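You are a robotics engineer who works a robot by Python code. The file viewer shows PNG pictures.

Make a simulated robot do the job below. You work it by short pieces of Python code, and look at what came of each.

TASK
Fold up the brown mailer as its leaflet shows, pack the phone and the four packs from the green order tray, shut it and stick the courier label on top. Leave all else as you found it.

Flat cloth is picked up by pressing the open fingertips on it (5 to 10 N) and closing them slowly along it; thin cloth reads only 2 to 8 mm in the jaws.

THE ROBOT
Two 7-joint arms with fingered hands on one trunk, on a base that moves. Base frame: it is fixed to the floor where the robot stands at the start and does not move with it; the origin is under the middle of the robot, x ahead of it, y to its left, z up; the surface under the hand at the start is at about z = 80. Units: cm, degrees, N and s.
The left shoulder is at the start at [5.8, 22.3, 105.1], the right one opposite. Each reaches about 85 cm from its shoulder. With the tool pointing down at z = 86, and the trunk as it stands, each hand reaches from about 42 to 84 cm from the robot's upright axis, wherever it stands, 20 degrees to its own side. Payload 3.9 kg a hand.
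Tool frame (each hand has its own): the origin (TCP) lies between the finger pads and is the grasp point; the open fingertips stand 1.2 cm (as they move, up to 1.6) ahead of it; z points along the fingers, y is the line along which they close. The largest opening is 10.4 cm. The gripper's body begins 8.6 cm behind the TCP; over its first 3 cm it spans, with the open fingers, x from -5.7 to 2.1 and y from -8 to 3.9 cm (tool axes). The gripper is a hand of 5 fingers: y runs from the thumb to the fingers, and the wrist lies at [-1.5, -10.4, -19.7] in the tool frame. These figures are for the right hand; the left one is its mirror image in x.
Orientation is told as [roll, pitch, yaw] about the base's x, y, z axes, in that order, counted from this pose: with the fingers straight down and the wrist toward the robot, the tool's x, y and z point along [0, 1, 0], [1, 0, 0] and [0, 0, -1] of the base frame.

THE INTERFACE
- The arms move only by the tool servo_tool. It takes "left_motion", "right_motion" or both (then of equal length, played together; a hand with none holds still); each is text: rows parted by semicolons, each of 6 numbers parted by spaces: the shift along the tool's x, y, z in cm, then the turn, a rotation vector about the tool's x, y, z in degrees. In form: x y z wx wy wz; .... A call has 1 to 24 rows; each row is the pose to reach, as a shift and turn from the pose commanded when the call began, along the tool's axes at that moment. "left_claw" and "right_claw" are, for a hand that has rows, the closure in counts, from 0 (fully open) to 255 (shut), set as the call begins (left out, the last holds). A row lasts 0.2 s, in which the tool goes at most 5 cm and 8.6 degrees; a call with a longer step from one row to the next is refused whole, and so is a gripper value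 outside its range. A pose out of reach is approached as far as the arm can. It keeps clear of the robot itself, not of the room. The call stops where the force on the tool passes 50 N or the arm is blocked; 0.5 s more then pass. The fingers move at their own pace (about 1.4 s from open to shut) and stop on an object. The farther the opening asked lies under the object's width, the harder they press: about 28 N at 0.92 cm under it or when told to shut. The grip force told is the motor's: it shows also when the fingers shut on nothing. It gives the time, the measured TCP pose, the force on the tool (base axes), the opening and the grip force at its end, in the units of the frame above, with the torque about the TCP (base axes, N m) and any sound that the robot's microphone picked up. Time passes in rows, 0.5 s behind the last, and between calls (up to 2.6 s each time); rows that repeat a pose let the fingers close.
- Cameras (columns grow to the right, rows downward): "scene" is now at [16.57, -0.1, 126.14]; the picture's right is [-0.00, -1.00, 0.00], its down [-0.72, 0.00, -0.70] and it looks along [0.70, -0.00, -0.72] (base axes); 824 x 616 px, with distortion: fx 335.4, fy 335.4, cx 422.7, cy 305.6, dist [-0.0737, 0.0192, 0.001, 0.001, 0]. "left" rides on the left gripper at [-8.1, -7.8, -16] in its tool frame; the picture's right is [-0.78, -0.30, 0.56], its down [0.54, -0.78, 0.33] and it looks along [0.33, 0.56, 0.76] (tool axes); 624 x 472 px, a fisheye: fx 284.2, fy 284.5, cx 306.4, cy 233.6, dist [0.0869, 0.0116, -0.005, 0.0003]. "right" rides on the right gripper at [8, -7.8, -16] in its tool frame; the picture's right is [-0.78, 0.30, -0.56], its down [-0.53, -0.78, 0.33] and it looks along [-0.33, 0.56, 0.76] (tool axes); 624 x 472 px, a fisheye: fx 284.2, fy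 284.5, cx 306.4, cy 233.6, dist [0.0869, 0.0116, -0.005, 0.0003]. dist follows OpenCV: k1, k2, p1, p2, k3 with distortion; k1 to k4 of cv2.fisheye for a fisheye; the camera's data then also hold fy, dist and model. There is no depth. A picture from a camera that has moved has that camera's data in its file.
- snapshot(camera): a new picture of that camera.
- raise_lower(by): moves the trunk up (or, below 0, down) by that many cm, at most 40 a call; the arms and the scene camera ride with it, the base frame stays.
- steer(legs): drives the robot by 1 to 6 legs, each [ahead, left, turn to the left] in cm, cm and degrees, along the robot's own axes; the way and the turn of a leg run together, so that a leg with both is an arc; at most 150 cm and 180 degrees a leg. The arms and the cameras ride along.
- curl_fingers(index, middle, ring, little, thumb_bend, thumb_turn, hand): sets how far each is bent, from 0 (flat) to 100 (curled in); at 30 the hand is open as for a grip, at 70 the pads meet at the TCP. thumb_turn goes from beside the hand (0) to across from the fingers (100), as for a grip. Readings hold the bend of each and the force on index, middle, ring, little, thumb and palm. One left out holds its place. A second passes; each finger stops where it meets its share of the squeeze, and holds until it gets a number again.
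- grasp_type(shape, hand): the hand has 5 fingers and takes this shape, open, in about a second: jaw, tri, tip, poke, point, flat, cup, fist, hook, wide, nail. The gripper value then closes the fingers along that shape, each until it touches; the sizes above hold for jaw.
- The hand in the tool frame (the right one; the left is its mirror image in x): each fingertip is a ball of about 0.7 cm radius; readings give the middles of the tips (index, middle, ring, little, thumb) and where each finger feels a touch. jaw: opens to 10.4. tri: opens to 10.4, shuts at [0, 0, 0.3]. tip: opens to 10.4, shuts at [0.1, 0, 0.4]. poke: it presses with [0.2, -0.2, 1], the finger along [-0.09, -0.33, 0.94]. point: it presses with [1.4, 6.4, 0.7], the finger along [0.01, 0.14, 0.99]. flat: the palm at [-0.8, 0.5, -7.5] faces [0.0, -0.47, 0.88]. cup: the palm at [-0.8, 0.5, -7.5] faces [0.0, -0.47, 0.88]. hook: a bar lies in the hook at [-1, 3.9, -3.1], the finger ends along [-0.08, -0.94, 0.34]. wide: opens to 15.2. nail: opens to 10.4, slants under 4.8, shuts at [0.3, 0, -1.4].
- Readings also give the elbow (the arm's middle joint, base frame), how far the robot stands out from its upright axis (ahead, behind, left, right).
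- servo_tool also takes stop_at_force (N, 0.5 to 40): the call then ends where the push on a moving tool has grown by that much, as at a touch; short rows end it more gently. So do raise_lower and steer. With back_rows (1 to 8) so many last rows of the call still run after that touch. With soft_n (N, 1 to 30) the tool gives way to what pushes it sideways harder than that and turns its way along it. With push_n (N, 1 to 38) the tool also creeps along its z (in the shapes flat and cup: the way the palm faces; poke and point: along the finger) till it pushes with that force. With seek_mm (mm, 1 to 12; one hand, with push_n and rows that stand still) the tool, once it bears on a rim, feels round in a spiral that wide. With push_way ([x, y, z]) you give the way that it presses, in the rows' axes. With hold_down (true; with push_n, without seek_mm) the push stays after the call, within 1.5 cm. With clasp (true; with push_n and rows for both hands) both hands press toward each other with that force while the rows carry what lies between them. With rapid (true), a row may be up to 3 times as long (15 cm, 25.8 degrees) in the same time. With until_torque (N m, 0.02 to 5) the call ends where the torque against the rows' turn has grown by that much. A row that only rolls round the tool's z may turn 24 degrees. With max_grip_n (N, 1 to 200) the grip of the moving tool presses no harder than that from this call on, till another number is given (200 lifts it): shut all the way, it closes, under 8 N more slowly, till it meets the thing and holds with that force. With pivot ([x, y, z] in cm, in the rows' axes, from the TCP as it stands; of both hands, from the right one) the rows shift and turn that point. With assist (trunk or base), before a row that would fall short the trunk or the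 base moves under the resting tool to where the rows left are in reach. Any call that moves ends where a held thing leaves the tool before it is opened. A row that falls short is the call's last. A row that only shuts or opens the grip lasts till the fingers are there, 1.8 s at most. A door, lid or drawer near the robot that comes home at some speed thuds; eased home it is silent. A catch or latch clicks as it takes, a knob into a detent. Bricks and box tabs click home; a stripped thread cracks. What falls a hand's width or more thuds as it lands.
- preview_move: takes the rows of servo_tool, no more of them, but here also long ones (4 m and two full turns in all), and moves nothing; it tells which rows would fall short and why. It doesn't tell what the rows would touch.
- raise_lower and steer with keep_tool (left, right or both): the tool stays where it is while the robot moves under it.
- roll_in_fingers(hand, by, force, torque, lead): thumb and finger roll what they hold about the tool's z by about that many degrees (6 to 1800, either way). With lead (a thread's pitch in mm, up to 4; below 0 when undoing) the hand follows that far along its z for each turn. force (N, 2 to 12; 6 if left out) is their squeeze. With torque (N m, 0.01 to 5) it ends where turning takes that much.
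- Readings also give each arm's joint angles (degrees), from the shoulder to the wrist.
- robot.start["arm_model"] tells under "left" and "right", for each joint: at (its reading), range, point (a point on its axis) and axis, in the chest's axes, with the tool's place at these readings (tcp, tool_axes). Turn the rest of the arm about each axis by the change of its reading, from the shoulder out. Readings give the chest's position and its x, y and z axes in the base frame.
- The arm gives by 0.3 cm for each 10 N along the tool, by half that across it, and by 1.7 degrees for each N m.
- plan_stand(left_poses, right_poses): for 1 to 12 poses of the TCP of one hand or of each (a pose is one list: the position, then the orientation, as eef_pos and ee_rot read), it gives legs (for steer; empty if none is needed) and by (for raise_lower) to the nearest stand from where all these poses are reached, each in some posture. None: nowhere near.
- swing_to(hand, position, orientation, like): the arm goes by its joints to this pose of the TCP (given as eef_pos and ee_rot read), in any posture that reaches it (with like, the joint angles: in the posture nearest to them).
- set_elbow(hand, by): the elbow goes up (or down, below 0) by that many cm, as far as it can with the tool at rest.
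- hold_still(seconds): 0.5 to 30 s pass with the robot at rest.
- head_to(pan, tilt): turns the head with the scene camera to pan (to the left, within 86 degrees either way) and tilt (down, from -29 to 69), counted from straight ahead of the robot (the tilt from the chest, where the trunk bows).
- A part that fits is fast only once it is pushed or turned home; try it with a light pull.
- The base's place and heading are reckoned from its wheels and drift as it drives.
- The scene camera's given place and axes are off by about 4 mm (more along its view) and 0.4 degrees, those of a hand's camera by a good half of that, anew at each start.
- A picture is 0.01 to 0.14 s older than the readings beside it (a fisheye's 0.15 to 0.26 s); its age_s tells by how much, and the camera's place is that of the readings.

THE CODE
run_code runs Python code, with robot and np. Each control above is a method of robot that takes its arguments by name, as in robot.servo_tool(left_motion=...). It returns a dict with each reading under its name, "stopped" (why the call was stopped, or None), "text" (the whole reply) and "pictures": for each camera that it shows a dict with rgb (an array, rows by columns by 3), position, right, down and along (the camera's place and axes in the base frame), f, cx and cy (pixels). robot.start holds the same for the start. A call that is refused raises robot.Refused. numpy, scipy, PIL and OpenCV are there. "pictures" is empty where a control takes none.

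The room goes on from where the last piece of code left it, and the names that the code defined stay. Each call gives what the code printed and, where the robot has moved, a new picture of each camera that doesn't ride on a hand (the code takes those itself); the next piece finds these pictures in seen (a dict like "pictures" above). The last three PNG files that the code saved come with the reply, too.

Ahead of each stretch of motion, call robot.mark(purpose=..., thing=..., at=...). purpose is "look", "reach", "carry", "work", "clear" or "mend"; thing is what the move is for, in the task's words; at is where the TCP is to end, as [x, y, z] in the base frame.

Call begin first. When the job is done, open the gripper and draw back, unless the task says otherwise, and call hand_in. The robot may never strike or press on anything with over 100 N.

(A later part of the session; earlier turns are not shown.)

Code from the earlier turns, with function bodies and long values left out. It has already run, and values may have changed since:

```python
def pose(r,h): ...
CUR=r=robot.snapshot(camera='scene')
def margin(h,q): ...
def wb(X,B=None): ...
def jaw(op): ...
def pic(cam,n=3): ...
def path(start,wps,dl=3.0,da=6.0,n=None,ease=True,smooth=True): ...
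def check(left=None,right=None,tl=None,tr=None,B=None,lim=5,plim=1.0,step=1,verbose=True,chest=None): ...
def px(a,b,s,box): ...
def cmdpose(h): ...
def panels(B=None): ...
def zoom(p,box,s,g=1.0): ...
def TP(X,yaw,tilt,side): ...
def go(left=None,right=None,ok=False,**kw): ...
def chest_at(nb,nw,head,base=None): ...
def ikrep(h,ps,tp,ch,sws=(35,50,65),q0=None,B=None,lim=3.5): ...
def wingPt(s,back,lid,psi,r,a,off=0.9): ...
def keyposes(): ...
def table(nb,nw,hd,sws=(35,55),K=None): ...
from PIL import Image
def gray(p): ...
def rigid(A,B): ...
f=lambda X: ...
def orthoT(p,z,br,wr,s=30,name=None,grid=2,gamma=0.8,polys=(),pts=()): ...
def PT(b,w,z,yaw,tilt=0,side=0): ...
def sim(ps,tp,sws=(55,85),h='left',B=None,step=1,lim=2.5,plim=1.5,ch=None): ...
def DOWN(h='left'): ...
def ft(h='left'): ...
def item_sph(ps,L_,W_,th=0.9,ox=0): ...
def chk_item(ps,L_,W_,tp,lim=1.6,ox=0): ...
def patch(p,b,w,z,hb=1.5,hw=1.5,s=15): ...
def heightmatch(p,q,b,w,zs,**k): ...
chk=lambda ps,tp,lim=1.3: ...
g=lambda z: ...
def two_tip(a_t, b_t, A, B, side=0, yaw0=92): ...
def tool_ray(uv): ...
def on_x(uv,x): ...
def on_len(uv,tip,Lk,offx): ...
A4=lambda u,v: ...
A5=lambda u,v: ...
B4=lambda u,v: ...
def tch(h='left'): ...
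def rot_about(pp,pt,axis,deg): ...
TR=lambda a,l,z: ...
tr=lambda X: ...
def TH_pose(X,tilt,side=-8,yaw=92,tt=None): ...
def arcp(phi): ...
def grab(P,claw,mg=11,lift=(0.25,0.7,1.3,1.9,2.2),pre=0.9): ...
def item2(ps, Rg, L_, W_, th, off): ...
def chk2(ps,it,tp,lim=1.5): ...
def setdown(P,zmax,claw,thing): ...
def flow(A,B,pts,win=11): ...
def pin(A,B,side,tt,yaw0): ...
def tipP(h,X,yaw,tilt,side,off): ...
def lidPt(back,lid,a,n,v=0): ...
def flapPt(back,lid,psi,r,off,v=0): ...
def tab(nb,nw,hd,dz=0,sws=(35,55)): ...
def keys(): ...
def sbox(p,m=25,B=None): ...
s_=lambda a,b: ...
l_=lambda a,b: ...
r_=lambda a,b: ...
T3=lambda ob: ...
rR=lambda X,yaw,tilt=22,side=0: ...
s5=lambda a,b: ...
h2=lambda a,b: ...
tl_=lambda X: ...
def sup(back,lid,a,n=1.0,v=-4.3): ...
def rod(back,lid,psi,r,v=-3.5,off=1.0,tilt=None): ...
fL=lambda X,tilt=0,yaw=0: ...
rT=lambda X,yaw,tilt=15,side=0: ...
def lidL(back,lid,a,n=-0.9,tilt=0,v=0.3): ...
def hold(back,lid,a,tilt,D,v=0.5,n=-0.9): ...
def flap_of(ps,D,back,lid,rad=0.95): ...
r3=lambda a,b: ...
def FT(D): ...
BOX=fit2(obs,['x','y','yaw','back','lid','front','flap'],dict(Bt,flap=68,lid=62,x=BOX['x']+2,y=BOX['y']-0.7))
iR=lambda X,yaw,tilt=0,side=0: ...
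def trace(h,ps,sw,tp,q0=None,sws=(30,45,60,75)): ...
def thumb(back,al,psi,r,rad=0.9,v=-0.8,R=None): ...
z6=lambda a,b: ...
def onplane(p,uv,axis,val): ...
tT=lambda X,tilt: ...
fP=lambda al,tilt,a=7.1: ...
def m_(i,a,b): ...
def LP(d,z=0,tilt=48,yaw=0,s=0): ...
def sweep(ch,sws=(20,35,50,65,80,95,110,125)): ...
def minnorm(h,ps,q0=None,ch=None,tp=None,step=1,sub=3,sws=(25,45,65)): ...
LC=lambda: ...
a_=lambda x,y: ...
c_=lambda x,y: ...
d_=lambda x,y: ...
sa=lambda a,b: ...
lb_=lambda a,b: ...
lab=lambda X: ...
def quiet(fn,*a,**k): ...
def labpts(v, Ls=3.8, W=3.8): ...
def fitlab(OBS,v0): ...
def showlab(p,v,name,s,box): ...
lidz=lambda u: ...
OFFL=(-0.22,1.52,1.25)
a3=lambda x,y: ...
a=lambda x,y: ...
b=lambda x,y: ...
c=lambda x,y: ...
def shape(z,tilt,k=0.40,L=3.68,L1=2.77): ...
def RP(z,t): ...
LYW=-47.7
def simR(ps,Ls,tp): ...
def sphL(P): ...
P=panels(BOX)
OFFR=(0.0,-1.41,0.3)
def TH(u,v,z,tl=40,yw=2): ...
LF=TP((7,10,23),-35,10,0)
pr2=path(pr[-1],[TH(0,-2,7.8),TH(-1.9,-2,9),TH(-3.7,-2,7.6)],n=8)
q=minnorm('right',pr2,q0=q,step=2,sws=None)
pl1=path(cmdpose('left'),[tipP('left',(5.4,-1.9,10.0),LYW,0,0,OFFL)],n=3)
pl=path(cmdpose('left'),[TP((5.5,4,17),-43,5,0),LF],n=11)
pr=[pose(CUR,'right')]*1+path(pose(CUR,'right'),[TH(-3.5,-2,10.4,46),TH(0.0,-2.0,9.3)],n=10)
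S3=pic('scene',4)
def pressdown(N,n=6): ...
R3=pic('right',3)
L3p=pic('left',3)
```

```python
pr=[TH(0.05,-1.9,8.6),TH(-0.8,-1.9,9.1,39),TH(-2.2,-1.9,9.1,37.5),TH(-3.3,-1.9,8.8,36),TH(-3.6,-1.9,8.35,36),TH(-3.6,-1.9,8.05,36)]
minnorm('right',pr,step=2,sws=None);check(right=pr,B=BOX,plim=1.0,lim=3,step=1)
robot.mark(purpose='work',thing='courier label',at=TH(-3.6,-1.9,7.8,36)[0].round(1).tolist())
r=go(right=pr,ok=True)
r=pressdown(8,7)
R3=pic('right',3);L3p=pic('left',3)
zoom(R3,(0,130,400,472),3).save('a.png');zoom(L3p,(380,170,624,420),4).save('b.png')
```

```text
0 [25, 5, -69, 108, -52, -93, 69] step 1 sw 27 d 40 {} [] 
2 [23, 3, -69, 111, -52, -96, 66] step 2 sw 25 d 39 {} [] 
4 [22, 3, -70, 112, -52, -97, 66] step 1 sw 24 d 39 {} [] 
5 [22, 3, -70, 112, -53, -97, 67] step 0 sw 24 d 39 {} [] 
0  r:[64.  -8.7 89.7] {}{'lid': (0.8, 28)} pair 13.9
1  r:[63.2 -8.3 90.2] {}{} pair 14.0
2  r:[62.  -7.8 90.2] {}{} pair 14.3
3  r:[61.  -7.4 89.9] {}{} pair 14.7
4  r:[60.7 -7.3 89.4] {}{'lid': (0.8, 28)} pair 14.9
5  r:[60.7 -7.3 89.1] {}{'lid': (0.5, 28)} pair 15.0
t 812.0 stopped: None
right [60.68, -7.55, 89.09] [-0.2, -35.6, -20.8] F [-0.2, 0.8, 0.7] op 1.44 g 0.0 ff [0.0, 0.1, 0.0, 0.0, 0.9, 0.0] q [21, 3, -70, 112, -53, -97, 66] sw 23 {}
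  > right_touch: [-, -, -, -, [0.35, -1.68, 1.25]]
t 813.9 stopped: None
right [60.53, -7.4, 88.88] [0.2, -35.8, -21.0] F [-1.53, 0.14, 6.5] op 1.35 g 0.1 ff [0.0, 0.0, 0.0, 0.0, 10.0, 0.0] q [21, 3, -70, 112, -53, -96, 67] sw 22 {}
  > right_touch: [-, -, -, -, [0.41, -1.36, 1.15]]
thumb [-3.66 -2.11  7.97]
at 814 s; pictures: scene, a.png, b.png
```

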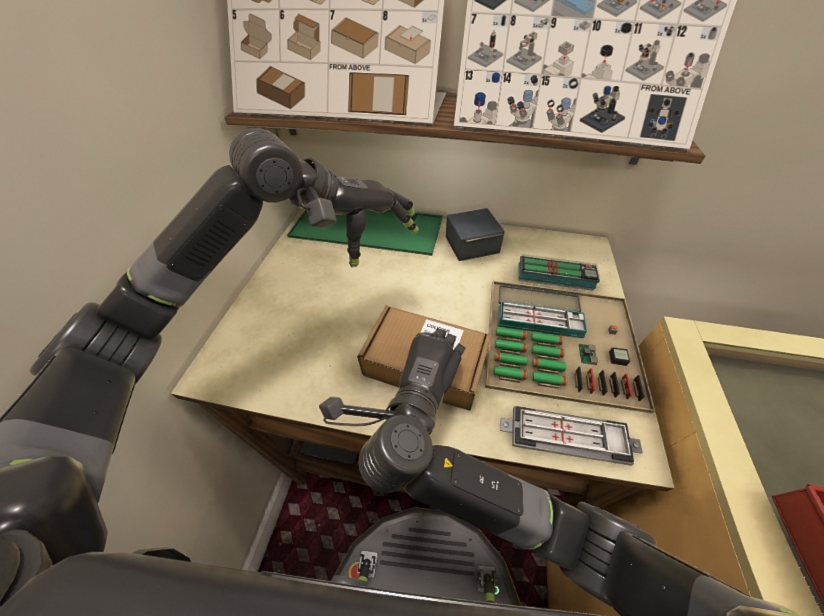

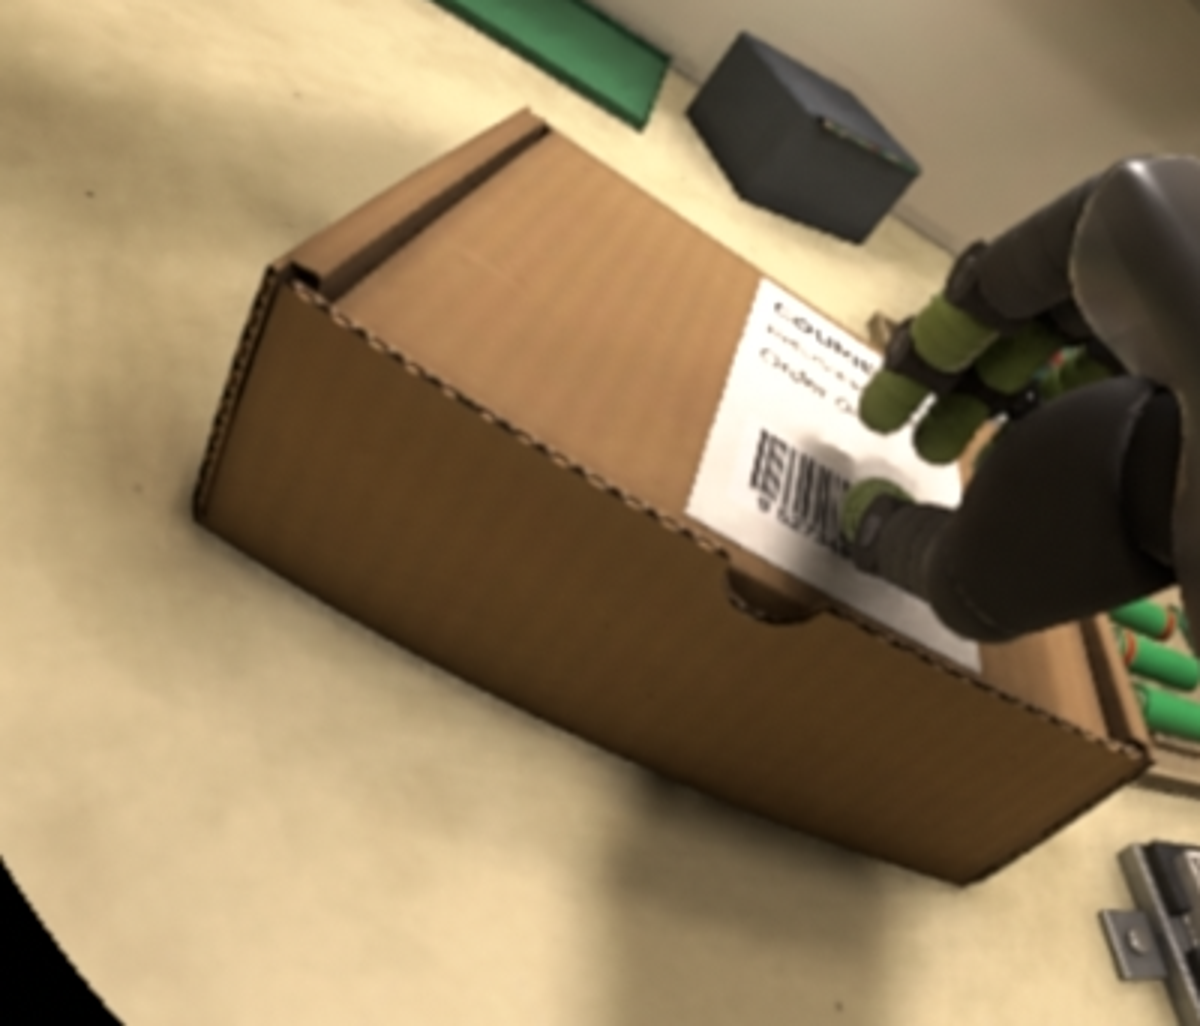

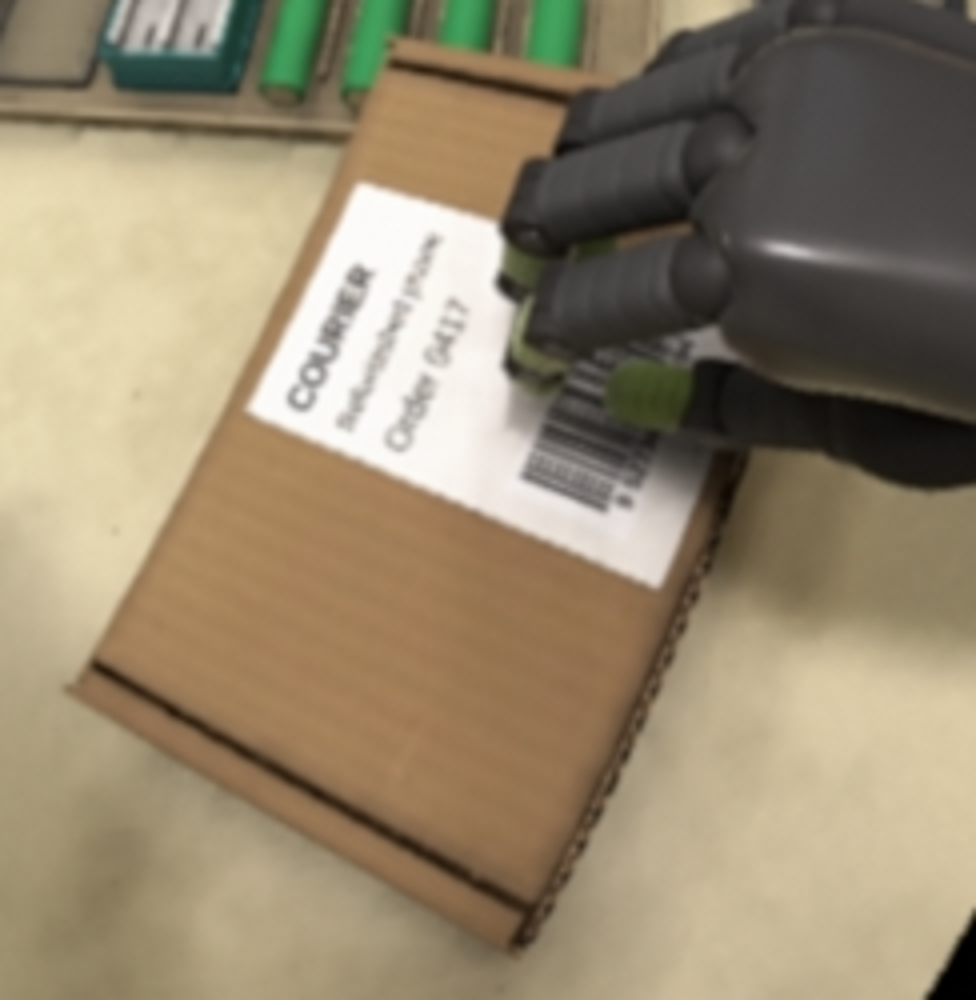

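```python
RF=TP((-4.5,-5,23),12,48,0)
pr1=[TH(-3.65,-2.05,z,36) for z in(8.7,9.9,11.2)]
pr2=path(pr1[-1],[RF],dl=1.8,ease=True)
q=minnorm('right',pr1+pr2,step=2,sws=None,tp=jaw(10));check(right=pr2,B=BOX,plim=1.5,lim=3,step=2,tr=jaw(8))
print(len(pr2),margin('right',q).round())
assert margin('right',q).min()>6
robot.mark(purpose='clear',thing='courier label',at=RF[0].round(1).tolist())
r=go(right=pr1,ok=True)
pr2=path(cmdpose('right'),[RF],dl=1.8,ease=True)
r=go(right=pr2,right_claw=0)
R3=pic('right',4);L3p=pic('left',4);S3=pic('scene',4)
zoom(R3,(0,0,624,472),2).save('a.png');zoom(L3p,(380,170,624,420),4).save('b.png');zoom(S3,(0,0,824,616),2).save('c.png')
```

```text
0 [21, 2, -69, 113, -53, -97, 65] step 1 sw 23 d 38 {} [] 
2 [23, 1, -68, 115, -52, -100, 61] step 2 sw 23 d 37 {} [] 
4 [24, 2, -69, 119, -53, -100, 59] step 2 sw 24 d 35 {} [] 
6 [25, 4, -70, 126, -54, -100, 55] step 3 sw 26 d 32 {} [] 
8 [27, 6, -71, 131, -54, -99, 52] step 3 sw 28 d 30 {} [] 
10 [28, 7, -71, 135, -54, -99, 49] step 2 sw 30 d 28 {} [] 
0  r:[60.4 -7.5 93.2] {}{} pair 13.7
2  r:[59.7 -8.1 95.9] {}{} pair 13.4
4  r:[58.7 -8.7 99.4] {}{} pair 13.5
6  r:[ 58.   -9.2 102.1] J4:11 {}{} pair 13.6
7  r:[ 57.8  -9.4 103. ] J4:9 {}{} pair 13.4
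8 [ 94.  30.  76.   9. 110.  16. 123.]
t 815.0 stopped: None
right [60.7, -7.52, 92.25] [-0.3, -35.5, -21.3] F [0.4, 0.0, 0.2] op 1.54 g 0.1 ff [0.0, 0.0, 0.0, 0.0, 0.1, 0.0] q [22, 1, -68, 115, -53, -100, 61] sw 22 {}
t 817.1 stopped: None
right [57.76, -9.32, 102.68] [-0.5, -48.5, -10.5] F [0.2, 0.3, 1.1] op 9.86 g 0.0 ff [0.0, 0.1, 0.0, 0.1, 0.0, 0.1] q [27, 7, -72, 135, -55, -98, 49] sw 29 {}
at 817 s; pictures: scene, a.png, b.png, c.png
```

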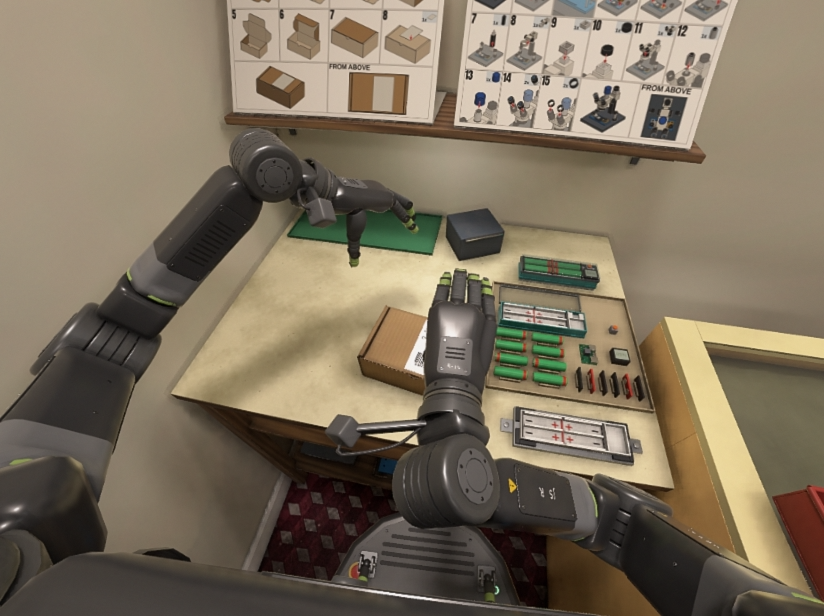

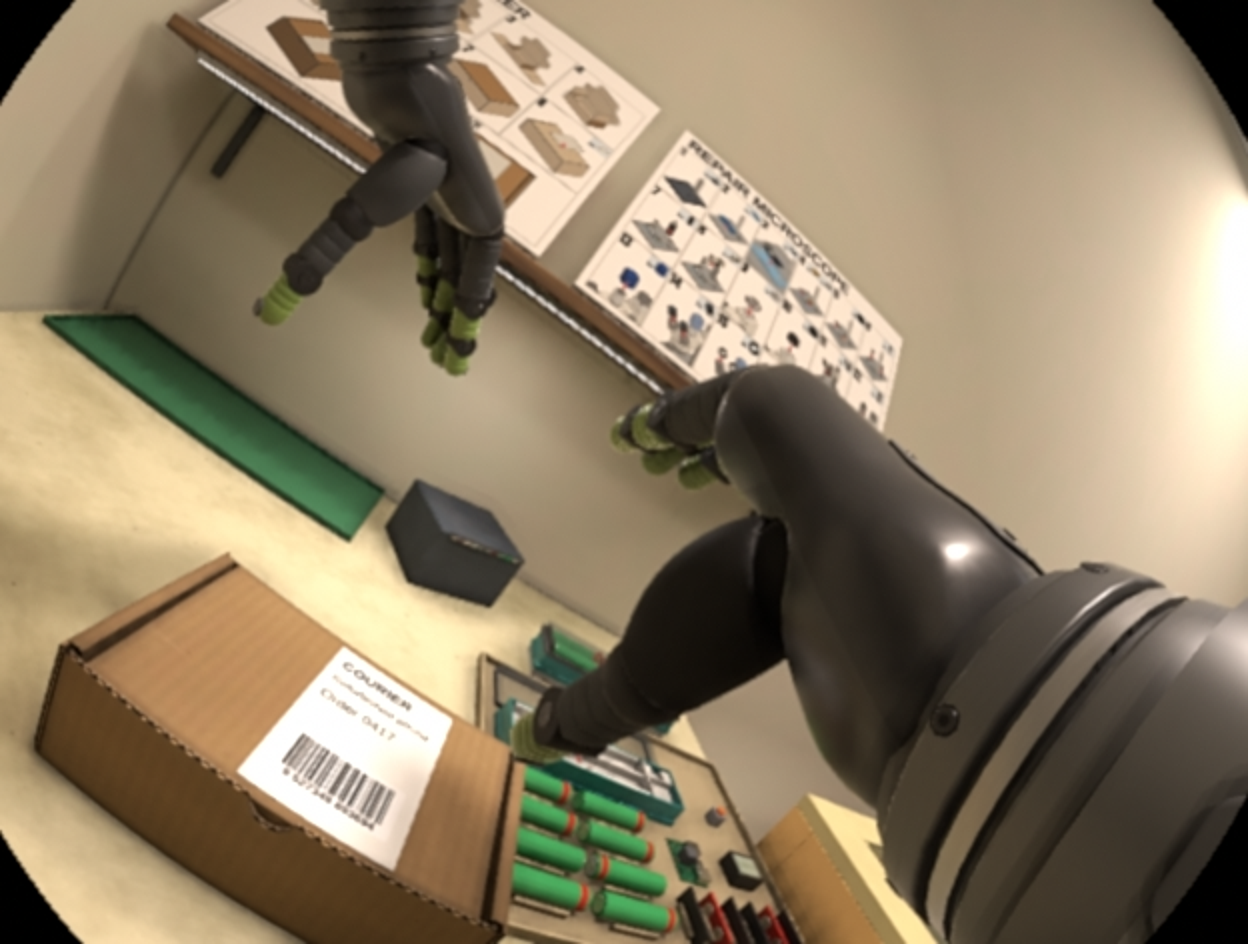

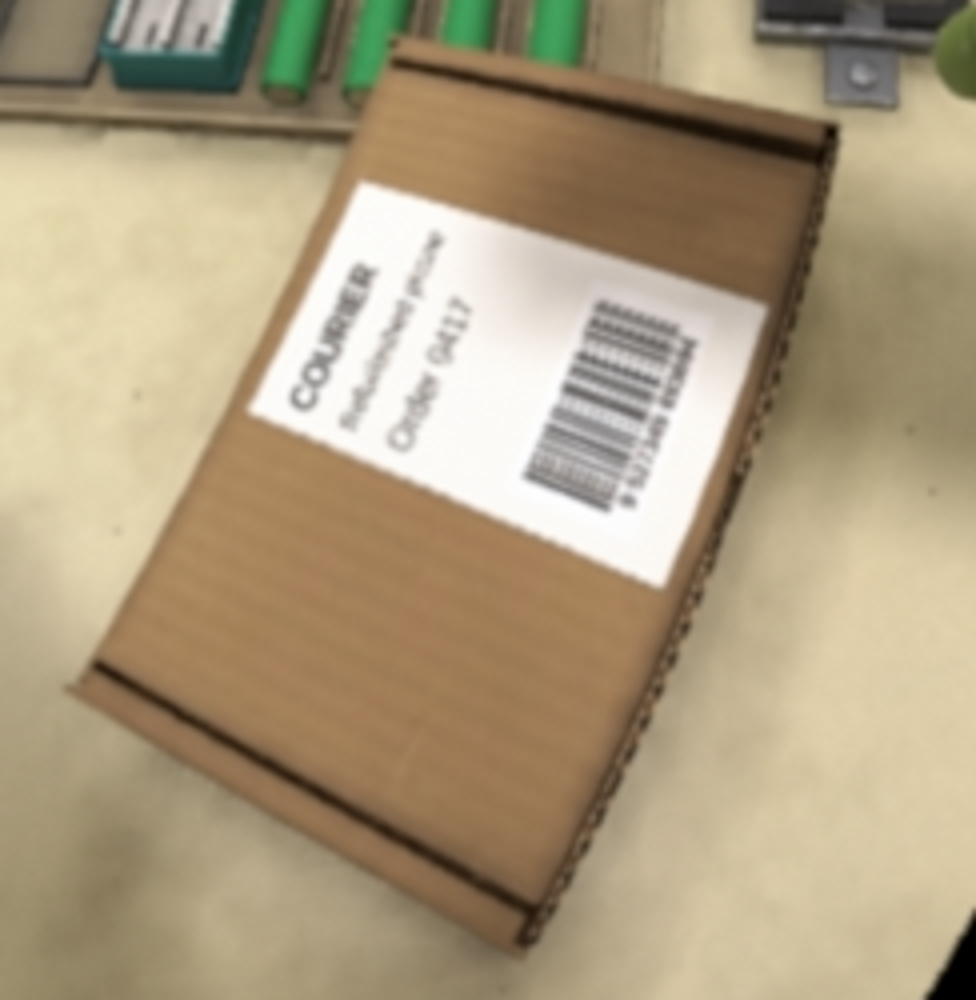

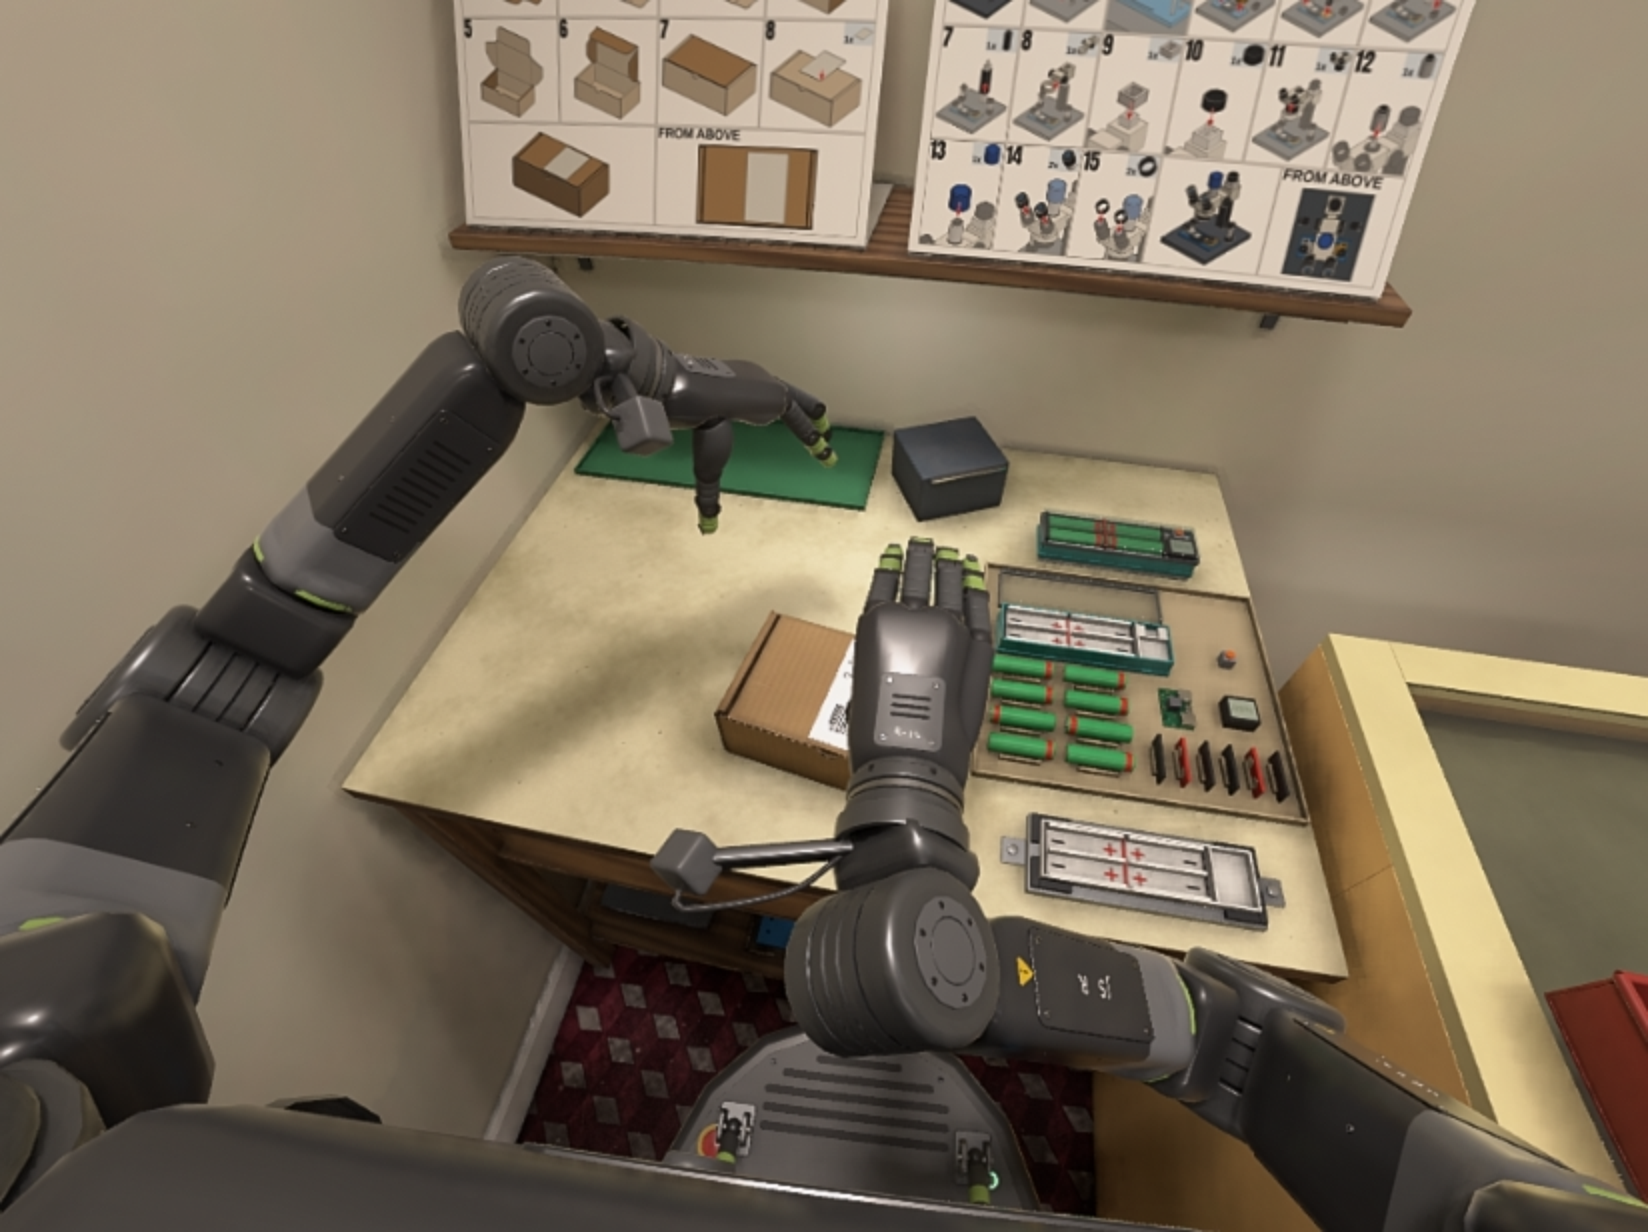

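```python
R4=pic('right',5);L4=pic('left',5);S4=pic('scene',5)
bl=lambda x,y:px(x,y,4,(380,170))
Q={}
for k,ob in {'FL':[(R4,h2(343,648)),(L4,bl(246,411))],'FR':[(R4,h2(453,719)),(L4,bl(359,182))],'NL':[(R4,h2(238,771)),(L4,bl(663,589))],'NR':[(R4,h2(393,870)),(L4,bl(768,304))],'lidBL':[(R4,h2(240,566)),(L4,bl(98,661))]}.items():
    X,res=T3(ob);Q[k]=wb(X);print(k,wb(X).round(2),np.round(res,2))
print('label centre',np.mean([Q[k] for k in('FL','FR','NL','NR')],0).round(2))
s0=robot.start['pictures']['scene']
Image.fromarray(s0['rgb']).resize((1236,924),Image.BICUBIC).save('a.png')
zoom(R4,(0,260,280,472),4.5).save('b.png')
for h in('left','right'):
    p,R=pose(CUR,h);print(h,[wb(p+R@t).round(1).tolist() for t in np.array(CUR[h+'_fingertips'])])
print([l for l in CUR['text'].split('\n') if 'stops' in l])
```

```text
FL [5.58 1.91 7.53] [0.06 0.06]
FR [ 5.42 -5.55  7.75] [0.05 0.05]
NL [-5.8   1.99  7.4 ] [0.02 0.02]
NR [-5.88 -5.45  7.46] [0.07 0.07]
lidBL [5.89 9.67 7.55] [0.03 0.03]
label centre [-0.17 -1.78  7.53]
left [[11.5, 6.2, 24.0], [12.5, 7.6, 23.8], [13.5, 9.0, 24.0], [13.9, 10.4, 25.9], [2.3, 13.4, 21.8]]
right [[-0.7, -3.5, 26.9], [-0.2, -5.1, 26.9], [-0.1, -6.7, 27.2], [-1.3, -8.6, 28.2], [-8.3, -5.8, 18.1]]
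['stops so far: 2']
at 817 s; pictures: a.png, b.png
```

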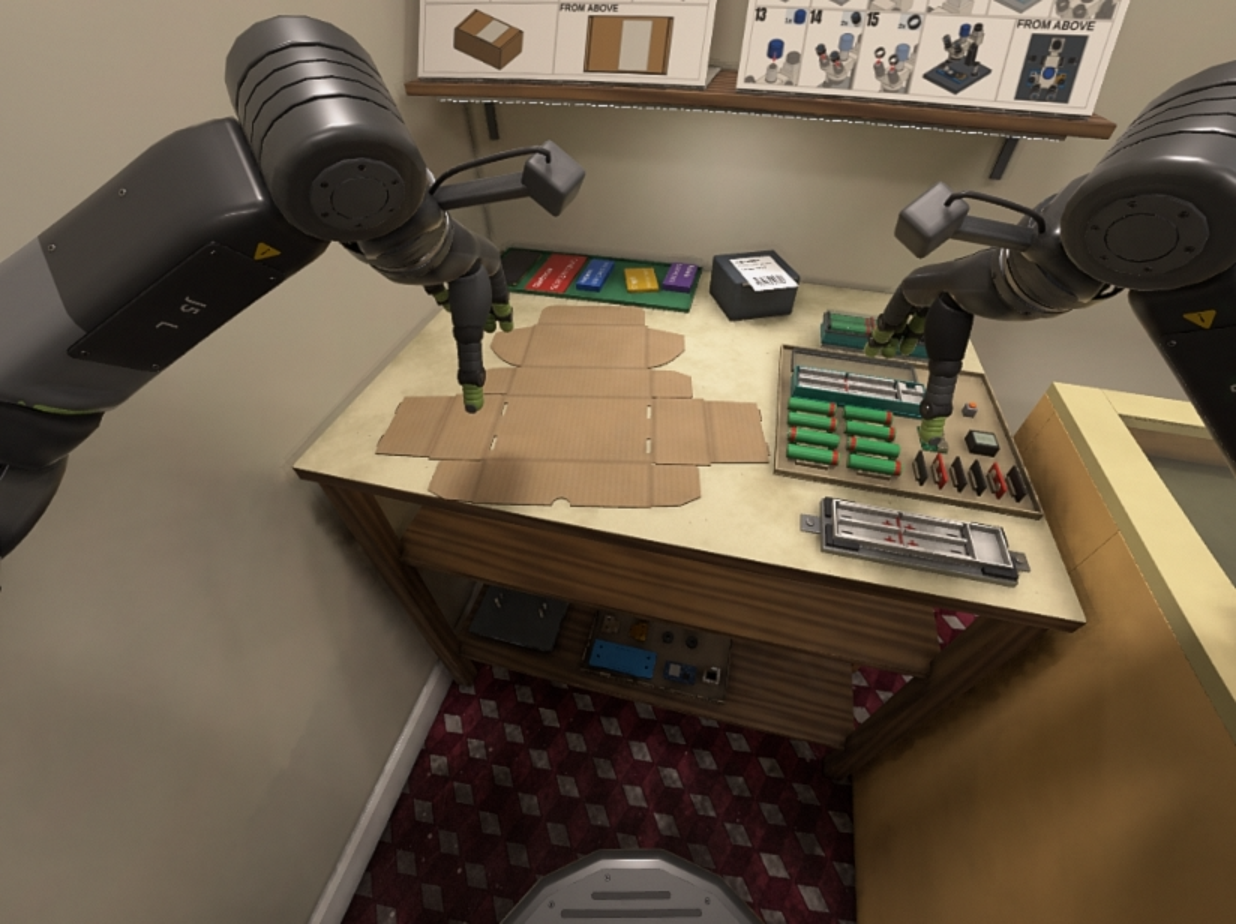

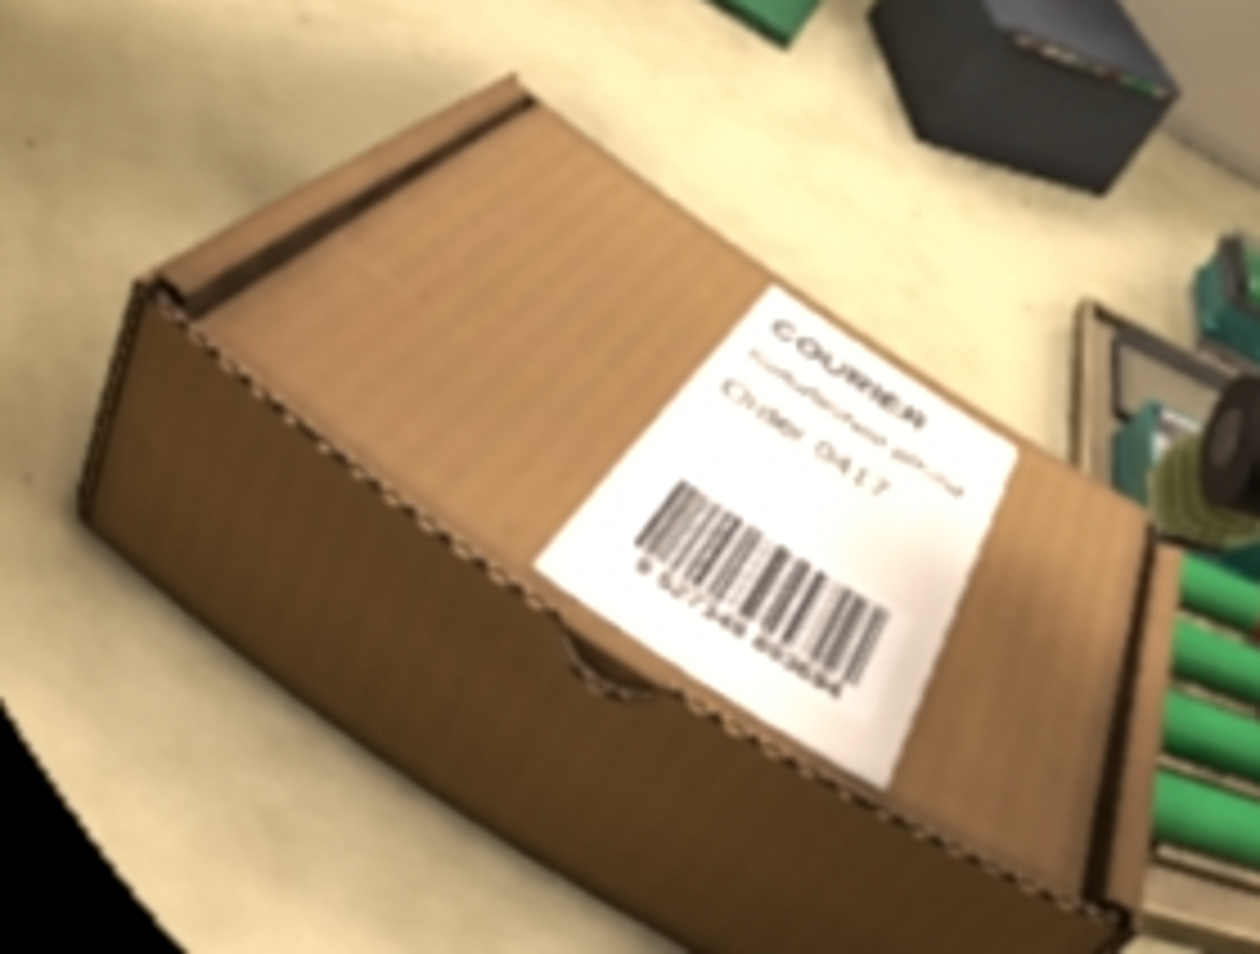

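Request:
hand_in()

```text
Handed in.
```

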